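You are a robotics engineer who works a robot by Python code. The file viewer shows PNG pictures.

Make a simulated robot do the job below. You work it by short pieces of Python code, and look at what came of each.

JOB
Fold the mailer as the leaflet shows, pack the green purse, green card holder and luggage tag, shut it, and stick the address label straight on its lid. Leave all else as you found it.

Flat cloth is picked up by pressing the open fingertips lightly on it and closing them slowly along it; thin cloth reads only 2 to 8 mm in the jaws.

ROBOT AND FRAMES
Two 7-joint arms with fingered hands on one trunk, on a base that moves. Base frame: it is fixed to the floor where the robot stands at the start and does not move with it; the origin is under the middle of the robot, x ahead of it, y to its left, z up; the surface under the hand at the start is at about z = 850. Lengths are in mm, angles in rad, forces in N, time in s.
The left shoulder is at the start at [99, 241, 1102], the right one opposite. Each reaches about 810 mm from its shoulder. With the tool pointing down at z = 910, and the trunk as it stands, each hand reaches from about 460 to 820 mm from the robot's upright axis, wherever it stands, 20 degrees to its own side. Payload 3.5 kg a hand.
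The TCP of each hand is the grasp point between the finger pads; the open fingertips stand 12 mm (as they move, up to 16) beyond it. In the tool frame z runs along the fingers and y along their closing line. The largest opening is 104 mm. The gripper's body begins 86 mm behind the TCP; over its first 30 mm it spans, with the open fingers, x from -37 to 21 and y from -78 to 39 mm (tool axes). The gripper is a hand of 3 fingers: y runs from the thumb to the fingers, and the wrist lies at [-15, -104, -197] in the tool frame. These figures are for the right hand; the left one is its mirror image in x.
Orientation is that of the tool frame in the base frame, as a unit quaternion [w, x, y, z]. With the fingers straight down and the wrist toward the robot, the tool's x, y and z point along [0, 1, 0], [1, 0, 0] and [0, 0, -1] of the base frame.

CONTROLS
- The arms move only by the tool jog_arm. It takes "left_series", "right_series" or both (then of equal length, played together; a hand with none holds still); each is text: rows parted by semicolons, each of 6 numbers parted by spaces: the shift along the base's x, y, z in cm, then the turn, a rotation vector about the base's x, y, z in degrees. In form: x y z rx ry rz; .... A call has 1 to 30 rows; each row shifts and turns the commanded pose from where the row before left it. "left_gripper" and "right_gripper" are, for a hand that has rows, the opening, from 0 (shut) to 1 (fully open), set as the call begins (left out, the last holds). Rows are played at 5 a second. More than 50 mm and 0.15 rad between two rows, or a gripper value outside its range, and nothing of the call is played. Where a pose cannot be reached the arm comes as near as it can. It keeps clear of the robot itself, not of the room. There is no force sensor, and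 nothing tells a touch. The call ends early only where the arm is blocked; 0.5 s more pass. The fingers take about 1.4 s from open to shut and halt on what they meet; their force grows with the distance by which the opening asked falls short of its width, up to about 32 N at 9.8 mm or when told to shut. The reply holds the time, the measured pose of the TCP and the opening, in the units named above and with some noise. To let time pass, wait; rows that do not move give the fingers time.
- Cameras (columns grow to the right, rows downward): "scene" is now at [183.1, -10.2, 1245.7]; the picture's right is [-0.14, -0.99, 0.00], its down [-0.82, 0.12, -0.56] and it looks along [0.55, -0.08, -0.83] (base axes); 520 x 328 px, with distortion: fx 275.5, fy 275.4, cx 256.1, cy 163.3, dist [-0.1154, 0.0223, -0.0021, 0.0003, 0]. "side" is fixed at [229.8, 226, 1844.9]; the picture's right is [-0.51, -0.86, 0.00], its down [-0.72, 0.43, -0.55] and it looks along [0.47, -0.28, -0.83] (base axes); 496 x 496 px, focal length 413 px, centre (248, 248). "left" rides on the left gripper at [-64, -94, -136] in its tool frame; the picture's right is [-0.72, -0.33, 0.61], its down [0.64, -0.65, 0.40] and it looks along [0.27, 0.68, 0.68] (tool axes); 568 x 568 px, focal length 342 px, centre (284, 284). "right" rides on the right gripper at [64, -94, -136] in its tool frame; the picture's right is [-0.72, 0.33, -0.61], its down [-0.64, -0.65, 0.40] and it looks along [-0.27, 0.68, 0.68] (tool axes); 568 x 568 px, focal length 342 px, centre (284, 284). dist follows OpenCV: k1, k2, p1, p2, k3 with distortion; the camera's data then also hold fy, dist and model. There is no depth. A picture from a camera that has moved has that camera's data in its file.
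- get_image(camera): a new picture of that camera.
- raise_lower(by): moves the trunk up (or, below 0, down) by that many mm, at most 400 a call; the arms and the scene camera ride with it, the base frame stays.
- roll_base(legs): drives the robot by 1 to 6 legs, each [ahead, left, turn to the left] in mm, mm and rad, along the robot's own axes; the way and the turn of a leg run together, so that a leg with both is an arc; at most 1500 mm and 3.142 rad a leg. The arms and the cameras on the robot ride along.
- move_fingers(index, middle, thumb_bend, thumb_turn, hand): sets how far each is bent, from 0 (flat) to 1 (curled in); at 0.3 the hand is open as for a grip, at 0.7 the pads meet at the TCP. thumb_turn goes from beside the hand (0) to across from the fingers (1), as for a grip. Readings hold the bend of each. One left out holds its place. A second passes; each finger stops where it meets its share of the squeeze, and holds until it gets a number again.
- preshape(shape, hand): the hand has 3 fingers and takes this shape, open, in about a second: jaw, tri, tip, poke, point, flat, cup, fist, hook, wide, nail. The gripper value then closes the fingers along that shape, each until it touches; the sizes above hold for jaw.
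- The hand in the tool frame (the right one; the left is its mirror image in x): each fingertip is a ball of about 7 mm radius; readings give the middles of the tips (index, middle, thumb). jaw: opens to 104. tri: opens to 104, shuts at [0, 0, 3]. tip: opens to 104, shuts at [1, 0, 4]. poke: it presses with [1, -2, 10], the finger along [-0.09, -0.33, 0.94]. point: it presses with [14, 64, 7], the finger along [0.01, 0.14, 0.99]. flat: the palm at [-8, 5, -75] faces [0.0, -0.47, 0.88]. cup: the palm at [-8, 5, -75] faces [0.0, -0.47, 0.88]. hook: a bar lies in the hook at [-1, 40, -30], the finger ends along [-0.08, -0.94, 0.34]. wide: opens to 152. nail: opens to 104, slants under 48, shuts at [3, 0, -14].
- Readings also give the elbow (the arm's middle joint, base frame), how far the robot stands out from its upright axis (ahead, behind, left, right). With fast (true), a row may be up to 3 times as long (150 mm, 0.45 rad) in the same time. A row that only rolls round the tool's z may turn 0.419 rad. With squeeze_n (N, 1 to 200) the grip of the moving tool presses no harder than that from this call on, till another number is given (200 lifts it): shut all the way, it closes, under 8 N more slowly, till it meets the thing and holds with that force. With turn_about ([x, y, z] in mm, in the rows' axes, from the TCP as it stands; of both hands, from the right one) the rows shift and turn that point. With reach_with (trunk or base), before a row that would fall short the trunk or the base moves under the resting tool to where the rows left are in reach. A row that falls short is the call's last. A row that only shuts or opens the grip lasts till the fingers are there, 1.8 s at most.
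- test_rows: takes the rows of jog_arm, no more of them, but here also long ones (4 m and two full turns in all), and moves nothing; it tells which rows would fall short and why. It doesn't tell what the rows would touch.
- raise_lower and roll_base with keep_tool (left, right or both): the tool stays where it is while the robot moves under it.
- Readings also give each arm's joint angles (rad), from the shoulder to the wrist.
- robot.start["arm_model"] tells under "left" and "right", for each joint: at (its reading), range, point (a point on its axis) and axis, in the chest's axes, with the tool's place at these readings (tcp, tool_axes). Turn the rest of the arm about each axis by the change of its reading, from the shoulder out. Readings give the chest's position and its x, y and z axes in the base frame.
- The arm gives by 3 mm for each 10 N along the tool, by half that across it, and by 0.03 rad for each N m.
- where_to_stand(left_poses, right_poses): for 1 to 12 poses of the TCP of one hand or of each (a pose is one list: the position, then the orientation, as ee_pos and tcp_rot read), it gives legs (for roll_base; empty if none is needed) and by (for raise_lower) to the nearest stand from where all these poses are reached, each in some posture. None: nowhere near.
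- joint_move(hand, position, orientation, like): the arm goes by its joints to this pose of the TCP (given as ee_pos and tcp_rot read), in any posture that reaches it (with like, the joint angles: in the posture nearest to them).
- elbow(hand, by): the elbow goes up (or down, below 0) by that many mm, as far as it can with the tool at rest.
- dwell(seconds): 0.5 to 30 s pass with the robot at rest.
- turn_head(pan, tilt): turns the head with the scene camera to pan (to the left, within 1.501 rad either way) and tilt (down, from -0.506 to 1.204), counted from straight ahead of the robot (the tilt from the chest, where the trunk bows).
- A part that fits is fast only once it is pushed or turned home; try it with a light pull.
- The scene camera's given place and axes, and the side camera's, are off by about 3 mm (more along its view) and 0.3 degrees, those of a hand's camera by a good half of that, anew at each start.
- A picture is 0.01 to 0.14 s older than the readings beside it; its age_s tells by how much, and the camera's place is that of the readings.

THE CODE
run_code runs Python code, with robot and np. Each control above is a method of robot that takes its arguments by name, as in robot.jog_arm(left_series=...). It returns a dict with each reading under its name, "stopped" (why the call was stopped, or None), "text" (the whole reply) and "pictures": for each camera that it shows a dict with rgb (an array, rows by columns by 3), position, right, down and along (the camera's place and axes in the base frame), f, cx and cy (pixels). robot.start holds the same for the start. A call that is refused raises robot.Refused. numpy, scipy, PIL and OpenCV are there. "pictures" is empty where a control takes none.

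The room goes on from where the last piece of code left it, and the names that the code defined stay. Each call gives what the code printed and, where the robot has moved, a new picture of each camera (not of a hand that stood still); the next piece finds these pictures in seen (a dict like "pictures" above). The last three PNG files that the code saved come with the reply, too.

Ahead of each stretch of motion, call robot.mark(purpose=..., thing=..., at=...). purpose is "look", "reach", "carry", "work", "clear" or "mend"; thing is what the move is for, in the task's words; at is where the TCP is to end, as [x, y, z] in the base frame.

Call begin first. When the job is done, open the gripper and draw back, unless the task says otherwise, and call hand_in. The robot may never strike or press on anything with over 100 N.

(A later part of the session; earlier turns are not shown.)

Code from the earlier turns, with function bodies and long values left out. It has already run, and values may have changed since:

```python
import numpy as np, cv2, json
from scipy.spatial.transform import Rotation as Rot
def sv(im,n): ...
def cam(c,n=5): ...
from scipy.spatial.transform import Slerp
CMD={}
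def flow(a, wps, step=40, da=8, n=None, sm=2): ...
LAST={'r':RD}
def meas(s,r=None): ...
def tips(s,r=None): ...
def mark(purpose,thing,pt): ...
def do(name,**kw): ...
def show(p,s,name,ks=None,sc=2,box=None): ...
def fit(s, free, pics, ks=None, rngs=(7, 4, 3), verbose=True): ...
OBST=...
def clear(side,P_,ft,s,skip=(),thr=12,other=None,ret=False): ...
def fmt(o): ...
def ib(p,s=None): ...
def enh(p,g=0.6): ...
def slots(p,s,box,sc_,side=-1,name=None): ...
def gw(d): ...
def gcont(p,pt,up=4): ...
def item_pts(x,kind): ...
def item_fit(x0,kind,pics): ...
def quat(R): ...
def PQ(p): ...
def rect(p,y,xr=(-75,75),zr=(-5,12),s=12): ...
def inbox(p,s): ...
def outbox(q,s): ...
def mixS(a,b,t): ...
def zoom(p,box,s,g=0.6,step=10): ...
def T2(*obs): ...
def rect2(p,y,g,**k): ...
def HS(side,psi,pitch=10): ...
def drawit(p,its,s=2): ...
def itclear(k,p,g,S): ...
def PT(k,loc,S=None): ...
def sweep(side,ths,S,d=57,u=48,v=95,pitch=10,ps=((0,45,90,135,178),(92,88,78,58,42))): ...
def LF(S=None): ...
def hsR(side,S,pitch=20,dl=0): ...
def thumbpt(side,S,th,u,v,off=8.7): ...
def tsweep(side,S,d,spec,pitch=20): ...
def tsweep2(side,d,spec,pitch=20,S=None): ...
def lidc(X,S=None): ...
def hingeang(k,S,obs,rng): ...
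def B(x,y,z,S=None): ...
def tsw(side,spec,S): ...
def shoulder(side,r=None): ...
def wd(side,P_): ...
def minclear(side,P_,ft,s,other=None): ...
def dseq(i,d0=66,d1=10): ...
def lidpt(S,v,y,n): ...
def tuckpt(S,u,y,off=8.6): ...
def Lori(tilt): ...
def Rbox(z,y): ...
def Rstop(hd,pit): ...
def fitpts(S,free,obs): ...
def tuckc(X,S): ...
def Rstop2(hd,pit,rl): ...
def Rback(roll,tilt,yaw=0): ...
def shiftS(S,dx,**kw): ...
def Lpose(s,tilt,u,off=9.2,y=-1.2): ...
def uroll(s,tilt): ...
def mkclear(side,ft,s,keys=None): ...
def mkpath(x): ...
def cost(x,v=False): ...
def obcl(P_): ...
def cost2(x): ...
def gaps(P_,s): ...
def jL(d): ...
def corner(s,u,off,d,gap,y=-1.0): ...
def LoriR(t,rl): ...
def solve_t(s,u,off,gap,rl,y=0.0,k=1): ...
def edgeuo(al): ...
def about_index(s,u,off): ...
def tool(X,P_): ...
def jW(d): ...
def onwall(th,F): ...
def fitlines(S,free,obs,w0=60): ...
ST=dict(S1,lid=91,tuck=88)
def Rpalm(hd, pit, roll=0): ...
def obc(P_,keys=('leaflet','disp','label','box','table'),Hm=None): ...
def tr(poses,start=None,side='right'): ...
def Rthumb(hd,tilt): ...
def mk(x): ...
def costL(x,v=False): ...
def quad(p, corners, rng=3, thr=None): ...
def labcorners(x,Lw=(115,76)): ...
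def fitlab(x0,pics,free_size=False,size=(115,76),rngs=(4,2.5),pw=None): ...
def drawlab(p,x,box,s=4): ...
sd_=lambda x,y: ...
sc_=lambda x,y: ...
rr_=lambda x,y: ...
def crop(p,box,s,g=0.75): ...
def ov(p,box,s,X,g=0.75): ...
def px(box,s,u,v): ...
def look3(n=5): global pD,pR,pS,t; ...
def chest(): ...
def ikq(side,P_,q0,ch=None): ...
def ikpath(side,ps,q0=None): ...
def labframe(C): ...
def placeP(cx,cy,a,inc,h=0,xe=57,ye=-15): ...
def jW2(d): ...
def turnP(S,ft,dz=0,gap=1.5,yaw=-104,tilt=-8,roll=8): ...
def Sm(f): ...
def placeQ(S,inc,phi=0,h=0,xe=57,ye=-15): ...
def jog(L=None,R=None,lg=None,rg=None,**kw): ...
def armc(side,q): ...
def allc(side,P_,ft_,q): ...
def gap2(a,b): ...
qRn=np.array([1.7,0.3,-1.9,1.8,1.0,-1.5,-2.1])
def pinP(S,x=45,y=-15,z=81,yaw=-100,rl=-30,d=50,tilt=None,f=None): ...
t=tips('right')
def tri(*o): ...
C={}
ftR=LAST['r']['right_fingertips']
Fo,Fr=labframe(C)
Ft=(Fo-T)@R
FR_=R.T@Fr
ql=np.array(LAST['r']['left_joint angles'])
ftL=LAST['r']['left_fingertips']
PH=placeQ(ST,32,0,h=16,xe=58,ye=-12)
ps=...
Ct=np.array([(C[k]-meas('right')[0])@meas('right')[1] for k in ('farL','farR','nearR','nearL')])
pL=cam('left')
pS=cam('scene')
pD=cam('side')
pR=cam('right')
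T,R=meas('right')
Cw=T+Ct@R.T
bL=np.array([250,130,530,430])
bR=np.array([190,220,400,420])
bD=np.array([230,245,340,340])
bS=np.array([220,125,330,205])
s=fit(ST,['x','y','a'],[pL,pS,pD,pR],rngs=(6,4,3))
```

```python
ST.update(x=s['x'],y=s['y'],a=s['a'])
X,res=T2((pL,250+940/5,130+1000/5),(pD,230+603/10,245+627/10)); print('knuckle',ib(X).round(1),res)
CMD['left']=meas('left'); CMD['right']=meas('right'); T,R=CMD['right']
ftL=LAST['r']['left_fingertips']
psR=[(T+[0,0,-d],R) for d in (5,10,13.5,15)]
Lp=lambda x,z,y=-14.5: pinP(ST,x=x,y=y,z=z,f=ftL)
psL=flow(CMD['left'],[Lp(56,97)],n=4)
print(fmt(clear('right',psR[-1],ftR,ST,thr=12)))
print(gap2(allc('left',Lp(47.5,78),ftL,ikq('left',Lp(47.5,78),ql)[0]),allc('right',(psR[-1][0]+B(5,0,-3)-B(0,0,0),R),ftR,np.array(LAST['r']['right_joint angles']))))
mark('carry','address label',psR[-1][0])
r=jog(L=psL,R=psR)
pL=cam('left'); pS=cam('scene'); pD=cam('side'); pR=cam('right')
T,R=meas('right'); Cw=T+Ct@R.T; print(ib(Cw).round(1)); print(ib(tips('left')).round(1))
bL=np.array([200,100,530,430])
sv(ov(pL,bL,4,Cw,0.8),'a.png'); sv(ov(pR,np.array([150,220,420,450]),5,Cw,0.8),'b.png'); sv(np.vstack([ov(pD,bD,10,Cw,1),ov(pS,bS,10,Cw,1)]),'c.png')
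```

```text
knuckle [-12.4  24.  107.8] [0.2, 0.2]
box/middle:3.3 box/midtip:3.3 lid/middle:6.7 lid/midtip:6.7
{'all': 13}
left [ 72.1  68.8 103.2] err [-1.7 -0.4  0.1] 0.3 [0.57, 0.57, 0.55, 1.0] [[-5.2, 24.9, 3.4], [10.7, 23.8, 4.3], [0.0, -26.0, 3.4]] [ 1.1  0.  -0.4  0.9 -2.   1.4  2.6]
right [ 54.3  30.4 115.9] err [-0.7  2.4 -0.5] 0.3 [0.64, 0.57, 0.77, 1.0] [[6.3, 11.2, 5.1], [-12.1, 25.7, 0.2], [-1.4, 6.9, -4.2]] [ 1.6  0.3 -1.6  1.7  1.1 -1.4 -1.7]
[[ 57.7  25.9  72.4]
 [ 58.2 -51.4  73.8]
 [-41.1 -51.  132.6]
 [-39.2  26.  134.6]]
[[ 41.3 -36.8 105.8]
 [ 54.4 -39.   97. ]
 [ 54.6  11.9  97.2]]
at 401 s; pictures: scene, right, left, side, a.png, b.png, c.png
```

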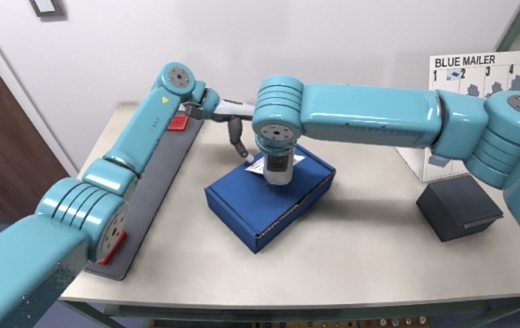

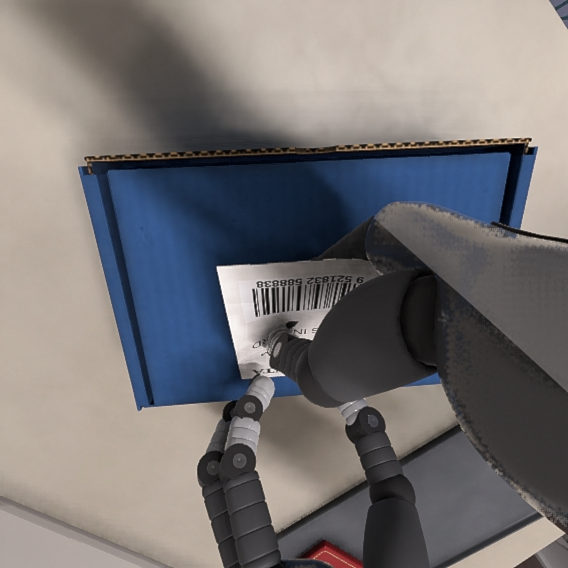

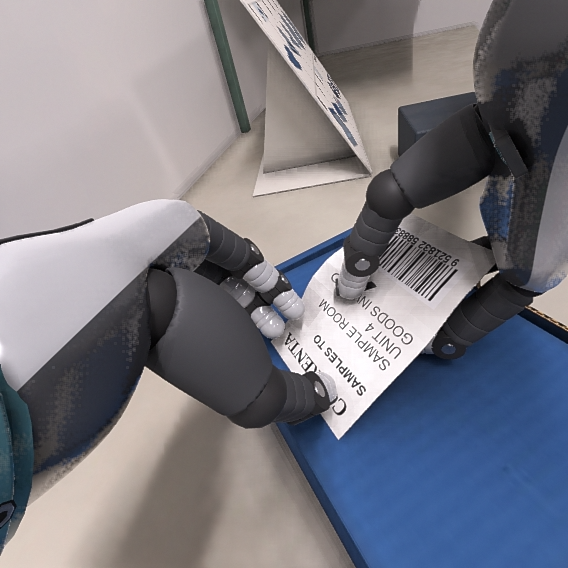

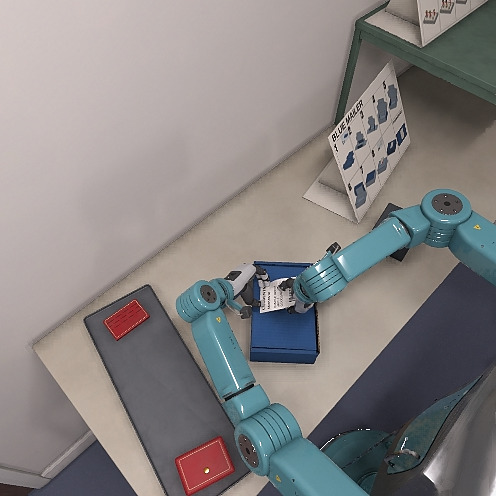

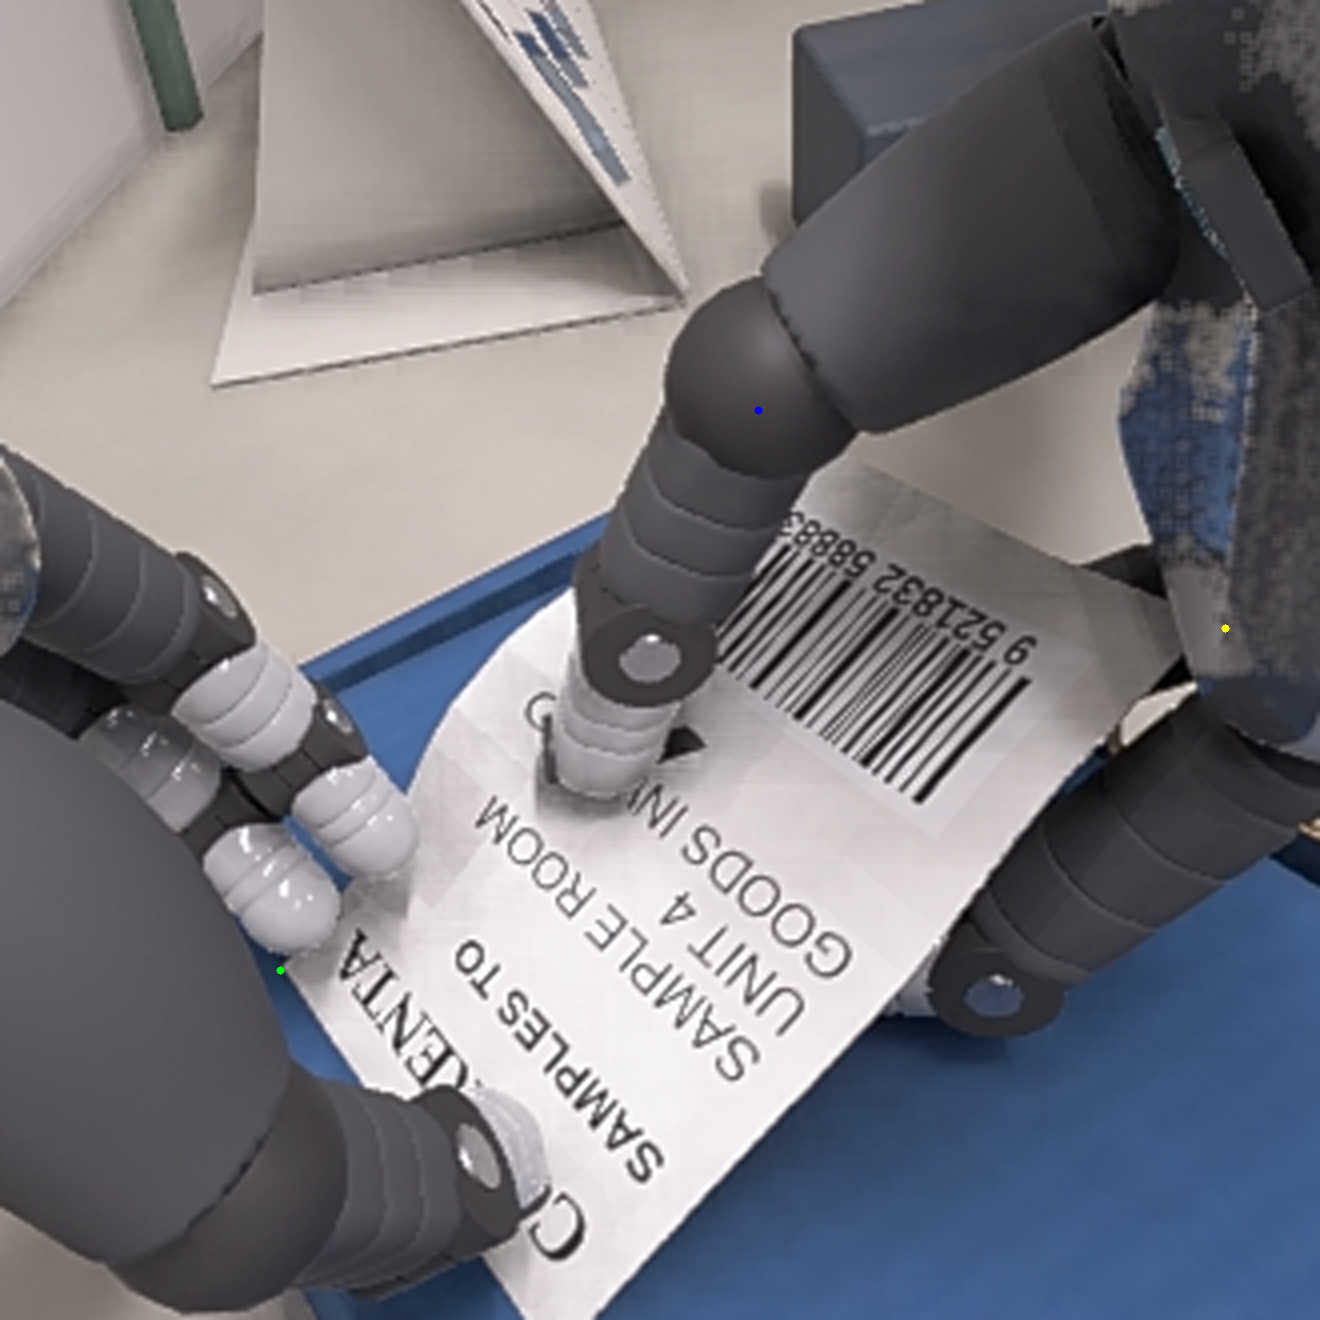

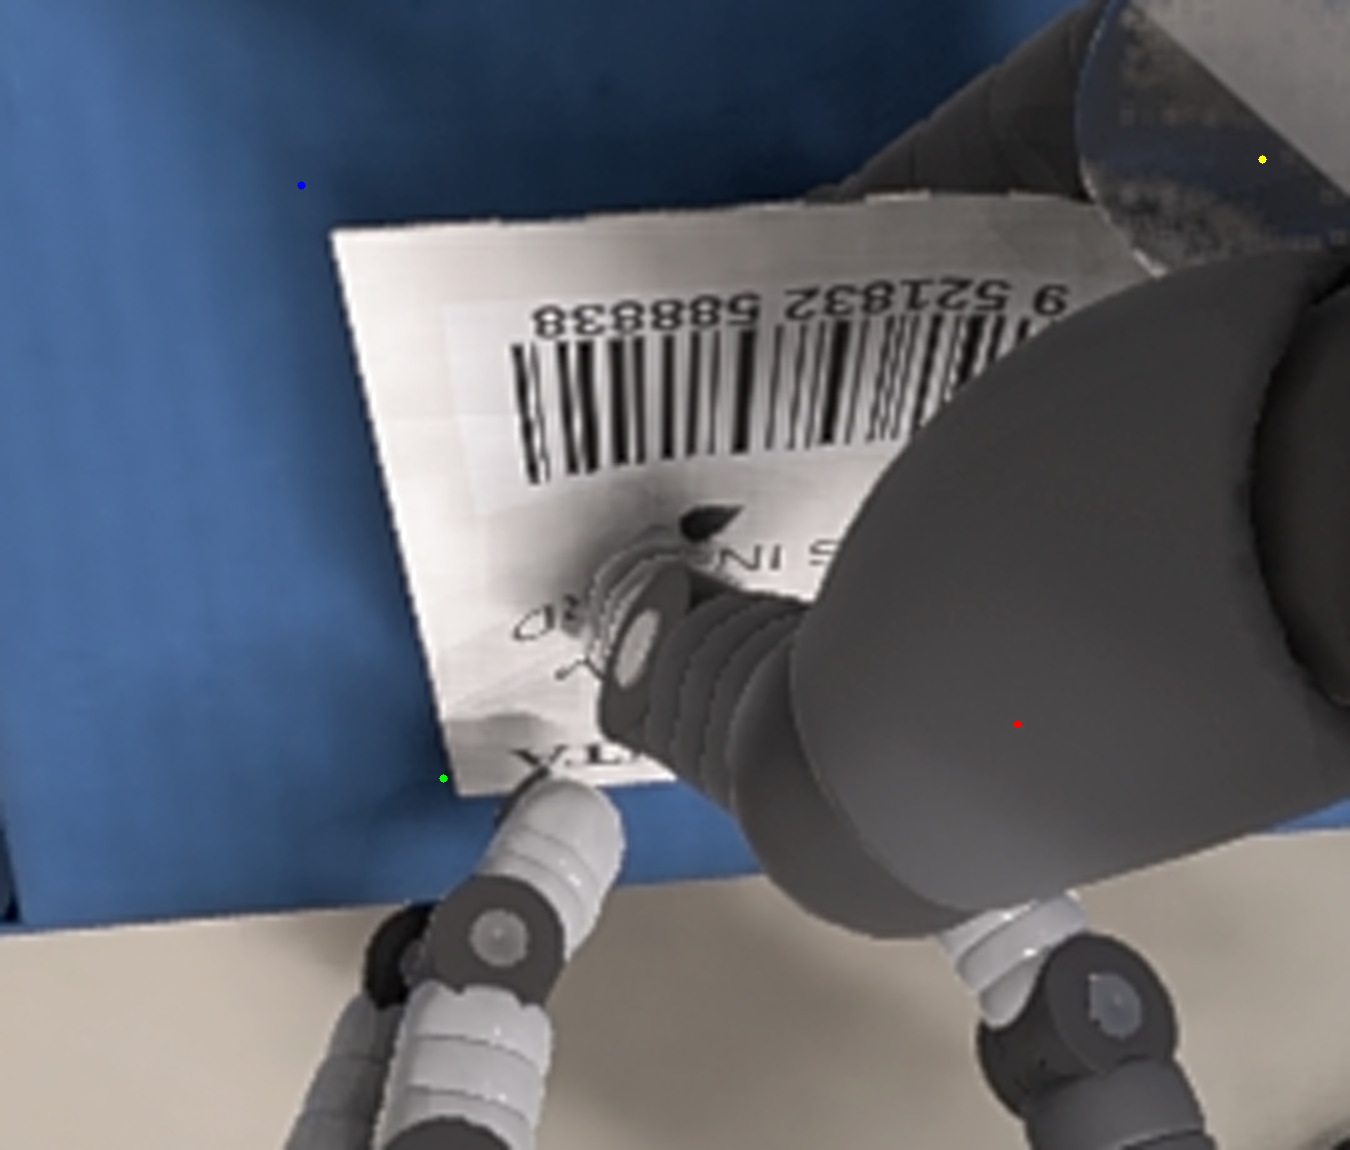

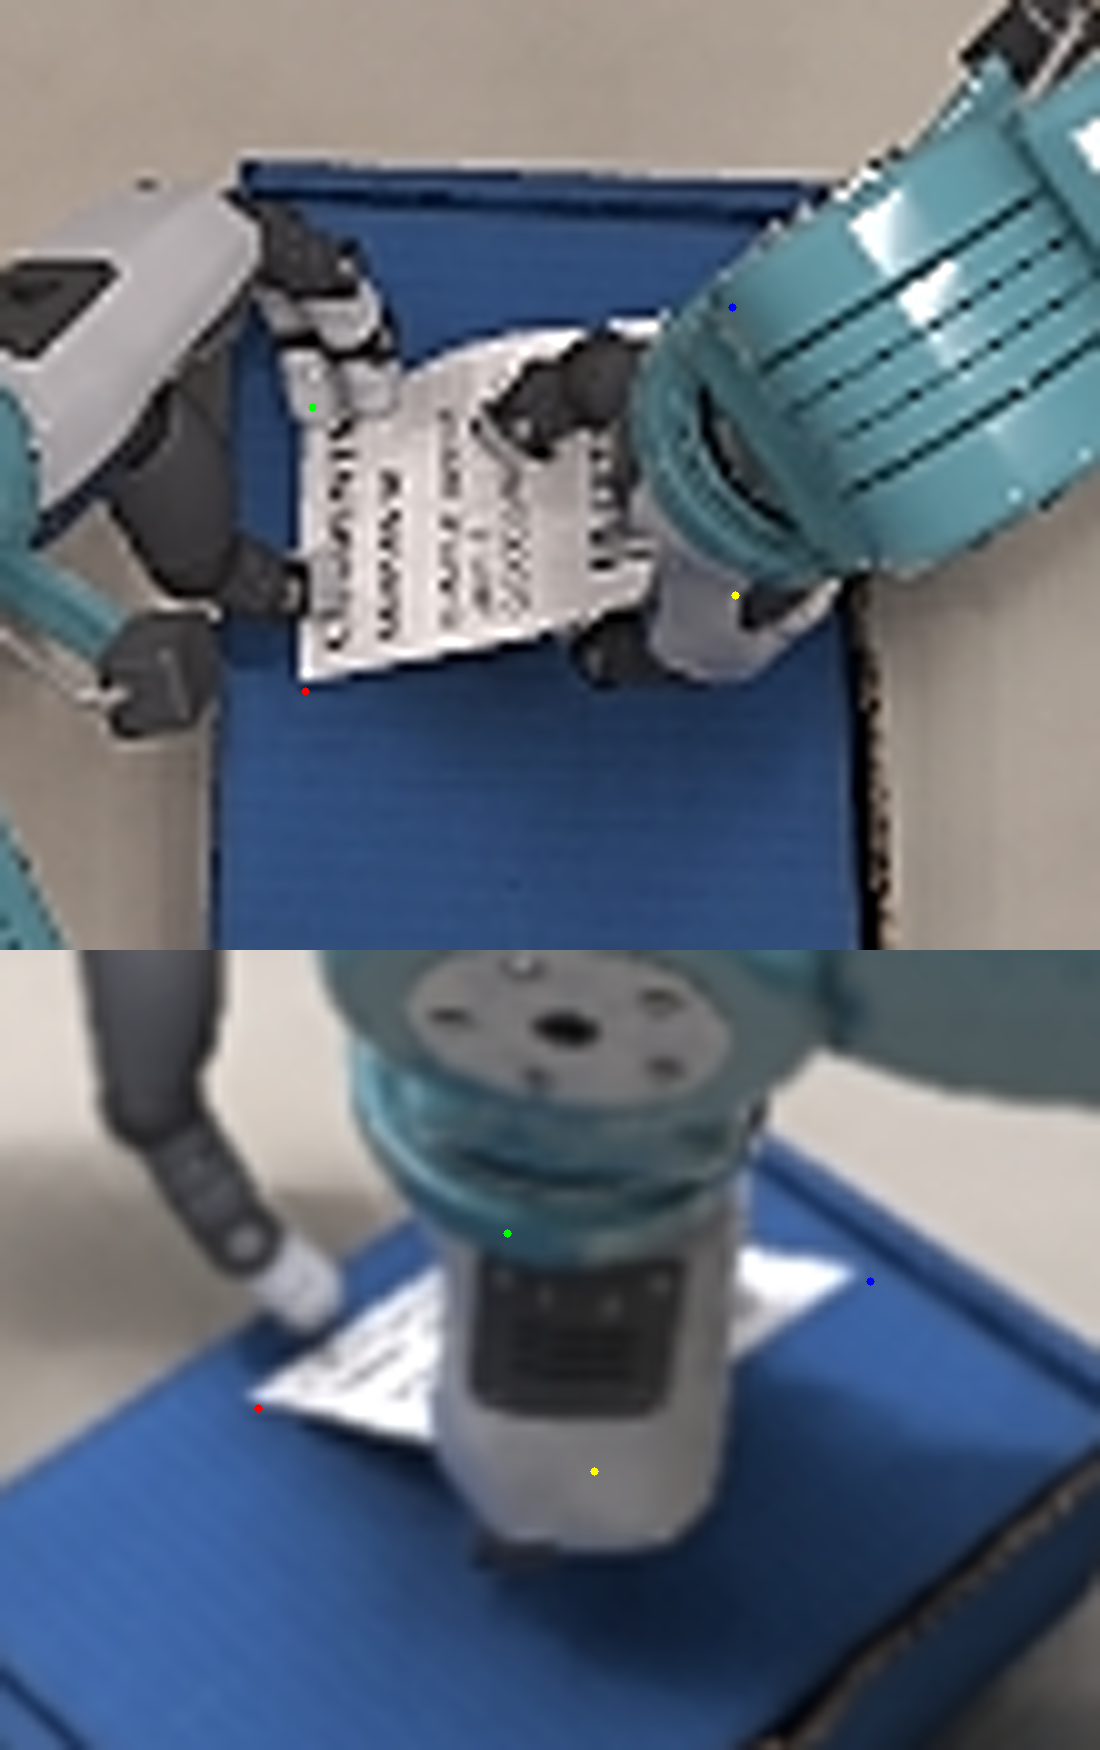

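```python
psL=[Lp(52,88,-13.5),Lp(49.5,82.5,-13.5),Lp(49,79.5,-13.5),Lp(49,77.2,-13.5)]
T,R=CMD['right']; o=B(0,0,0)
psR=[(T+B(a,0,b)-o,R) for a,b in ((0.5,-0.5),(2,-1.5),(3,-2),(3,-2))]
mark('work','address label',psL[-1][0])
r=jog(L=psL,R=psR)
def lookP():
    global pL,pS,pD,pR
    pL=cam('left'); pS=cam('scene'); pD=cam('side'); pR=cam('right')
    print(ib(tips('left')).round(1).tolist(),ib(tips('right')).round(1).tolist())
    ref=np.array([B(58,25.9,73),B(58,-51,73),B(-56.6,-51,71.5),B(-56.6,25.9,71.5)])
    sv(ov(pL,np.array([200,130,560,480]),4,ref,0.8),'a.png'); sv(ov(pR,np.array([130,170,450,450]),4,ref,0.8),'b.png'); sv(np.vstack([ov(pD,bD,10,ref,1),ov(pS,bS,10,ref,1)]),'c.png')
lookP()
```

```text
left [69.3 68.5 89.5] err [1.3 3.4 6.2] 0.4 [0.61, 0.59, 0.57, 1.0] [[-6.4, 20.6, 3.2], [10.4, 21.7, 2.7], [-2.0, -19.9, 0.5]] [ 1.1  0.  -0.4  0.9 -2.   1.4  2.6]
right [ 55.   30.9 113.7] err [-2.2  0.8 -0.7] 0.4 [0.66, 0.58, 0.77, 1.0] [[6.6, 11.3, 5.2], [-12.6, 26.4, 0.2], [-2.5, 5.4, -4.3]] [ 1.6  0.3 -1.6  1.6  1.1 -1.4 -1.7]
[[38.9, -30.7, 92.3], [53.2, -35.3, 84.6], [51.0, 8.0, 87.7]] [[7.8, -32.8, 101.2], [13.3, -10.5, 91.4], [10.8, -23.1, 111.4]]
at 402 s; pictures: scene, left, side, a.png, b.png, c.png
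```

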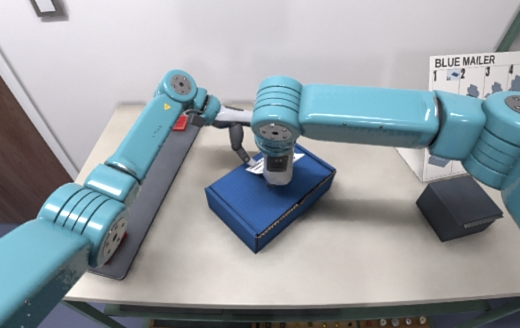

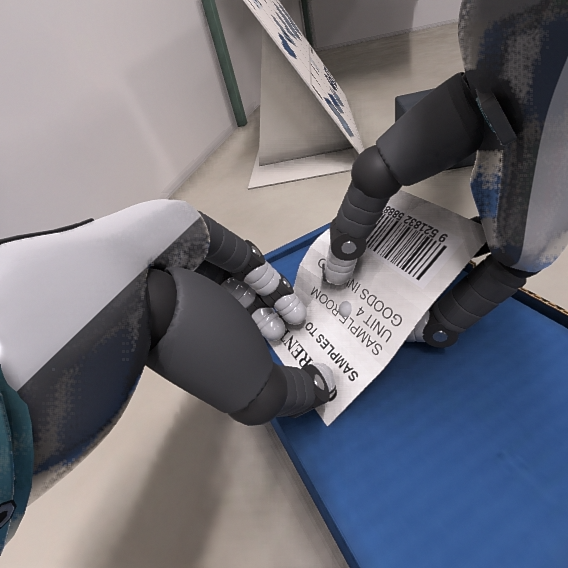

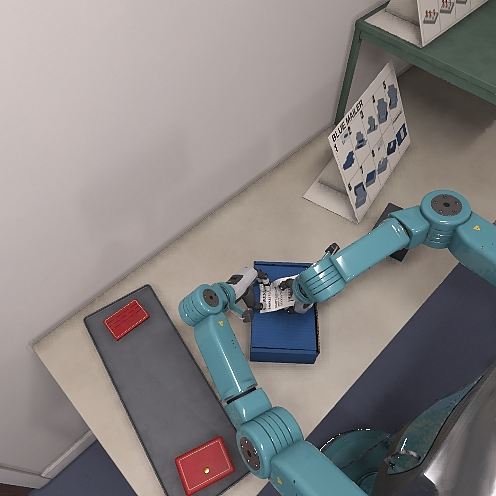

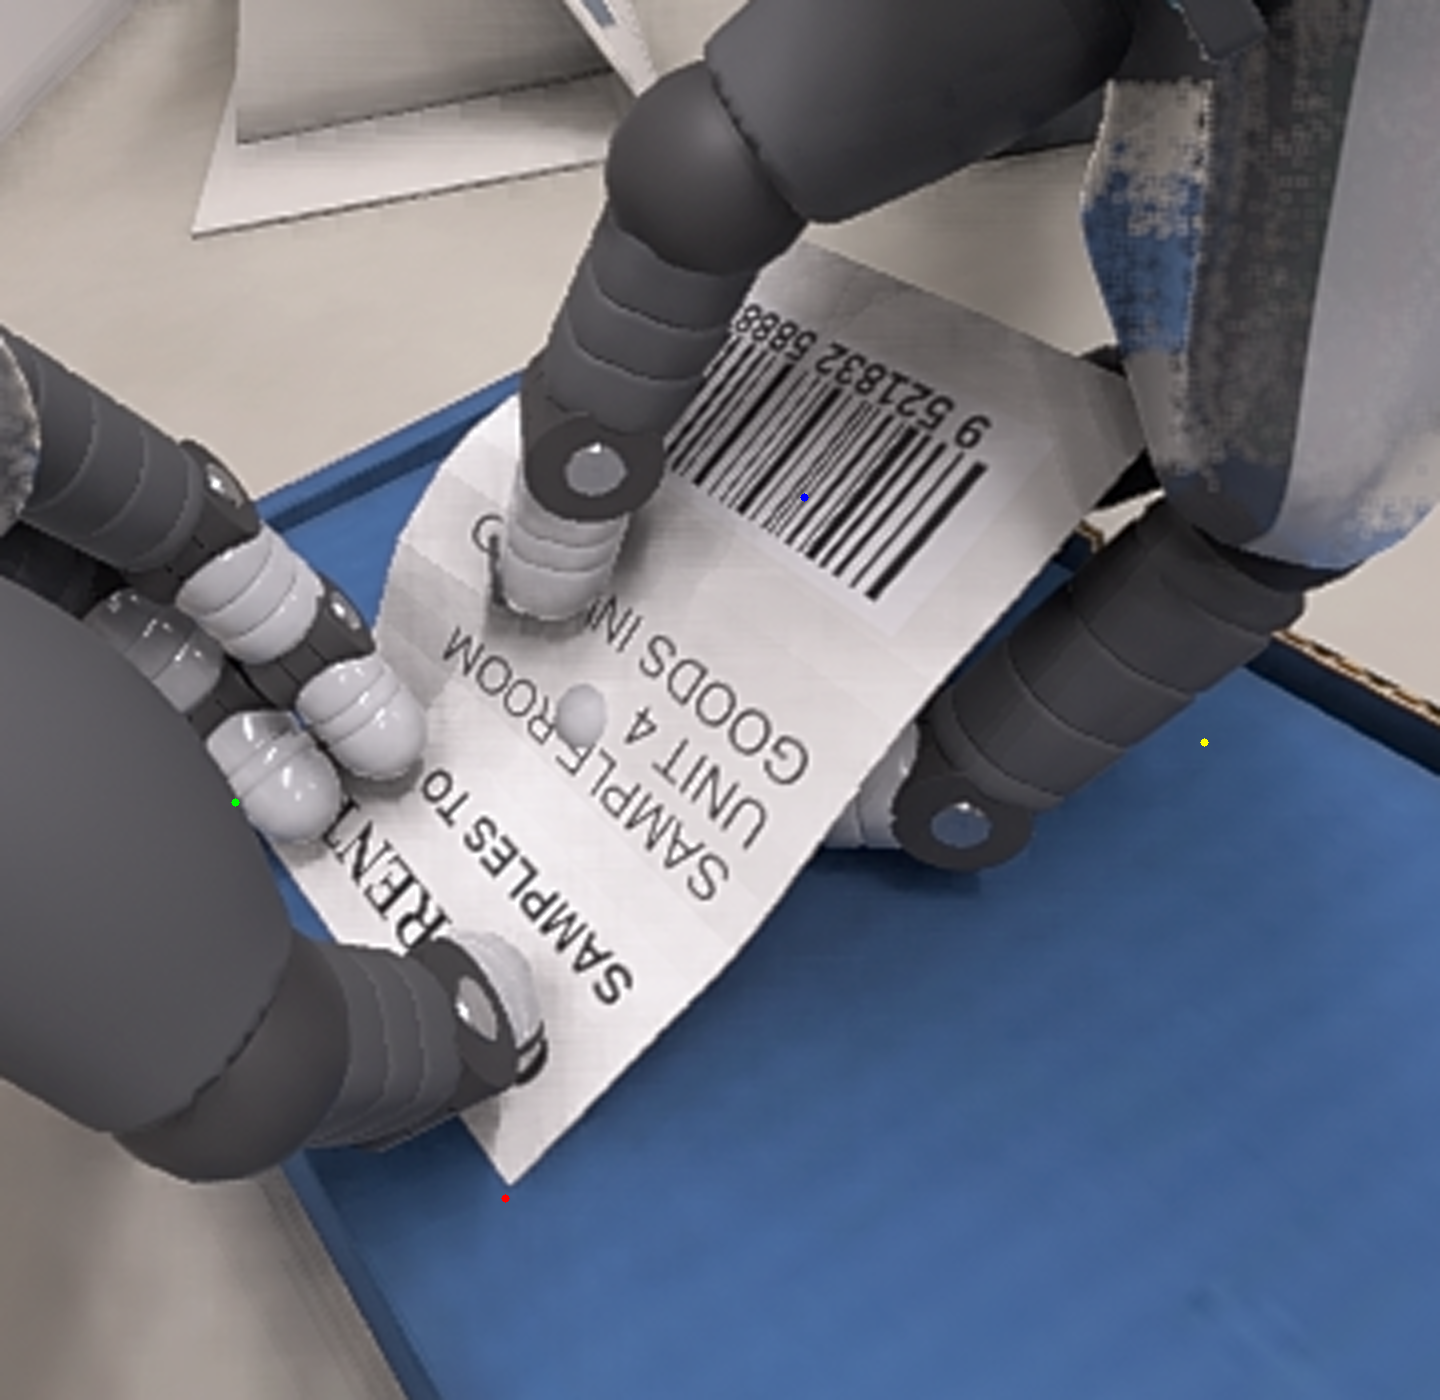

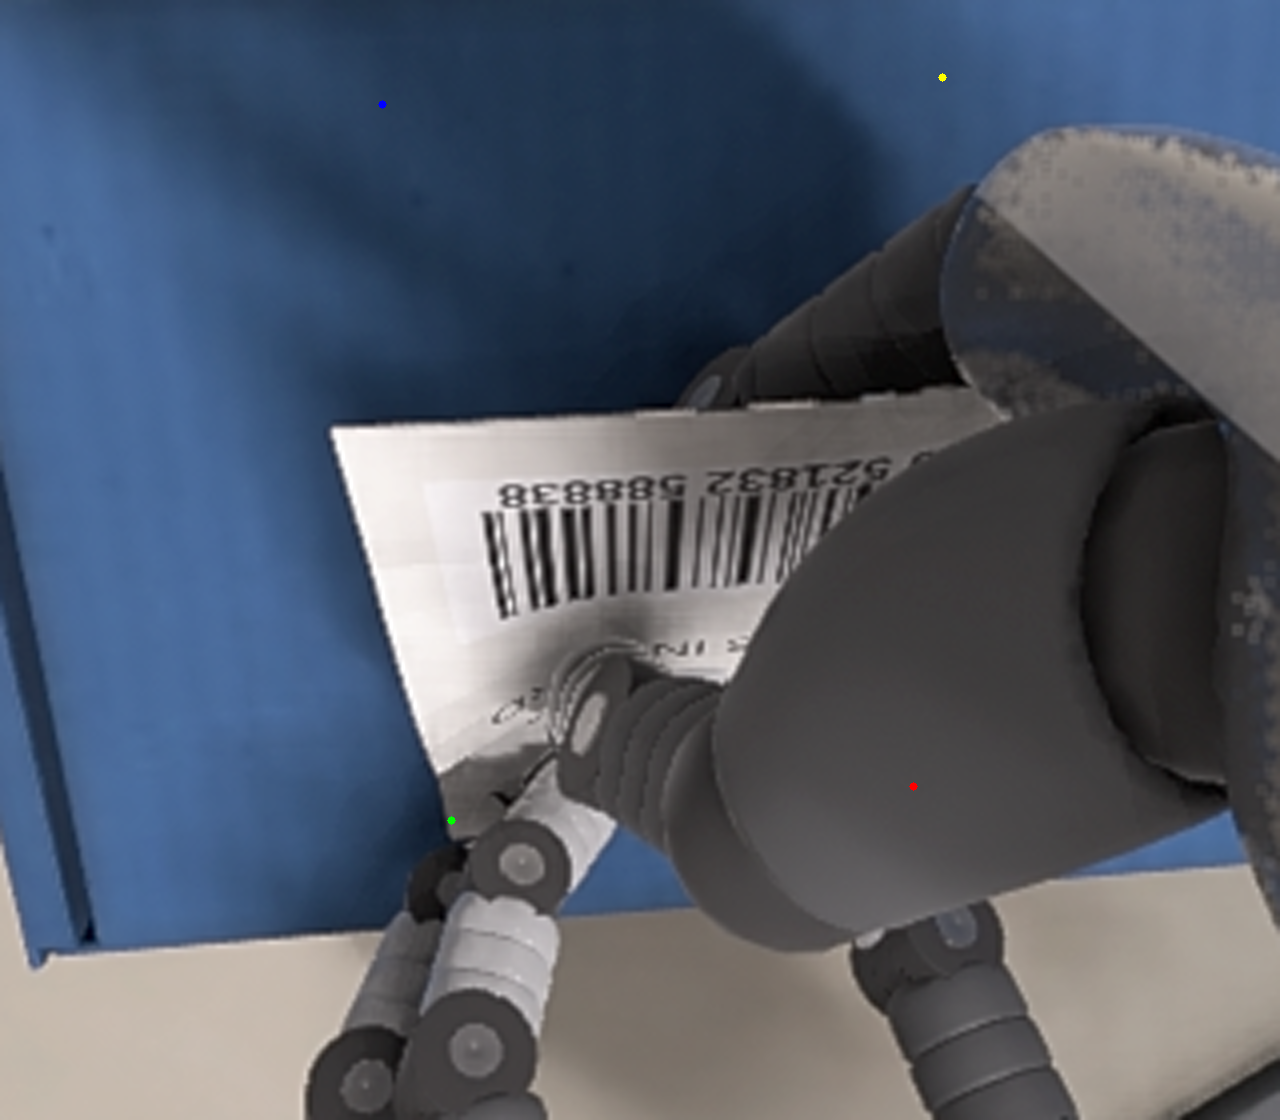

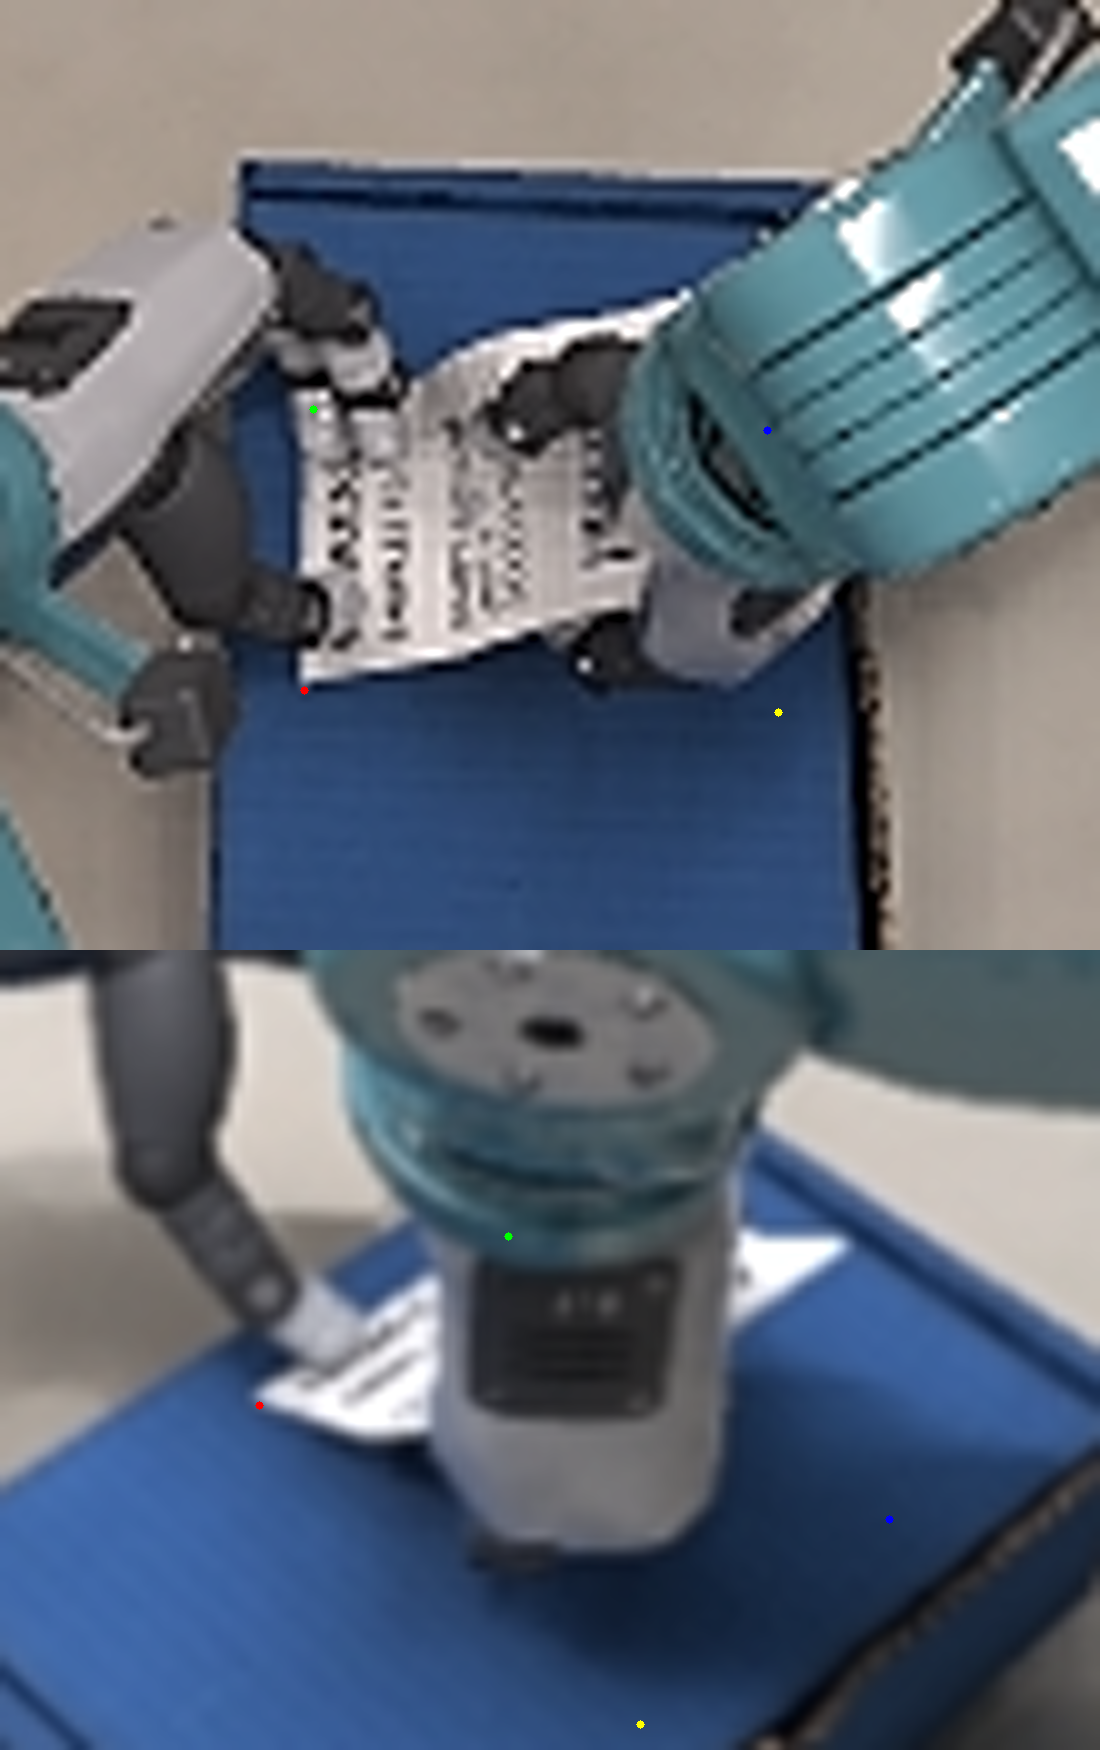

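```python
mark('clear','address label',CMD['right'][0])
r=do('move_fingers',thumb_bend=0.55,hand='right')
print(r['right_bend'],r['right_fingertips'],r['left_bend'],(meas('left')[0]-CMD['left'][0]).round(1),(meas('right')[0]-CMD['right'][0]).round(1))
lookP()
```

```text
[0.66, 0.64, 0.55, 1.0] [[5.4, 11.0, 5.1], [-14.3, 19.5, -2.9], [-7.5, -26.9, 2.7]] [0.58, 0.58, 0.57, 1.0] [0.2 1.6 2.4] [-2.1  2.  -0.5]
[[36.1, -33.9, 89.1], [50.8, -37.3, 80.3], [48.9, 9.2, 81.5]] [[9.5, -31.2, 101.7], [16.0, -9.4, 99.2], [30.7, -35.8, 135.5]]
at 404 s; pictures: scene, right, left, side, a.png, b.png, c.png
```

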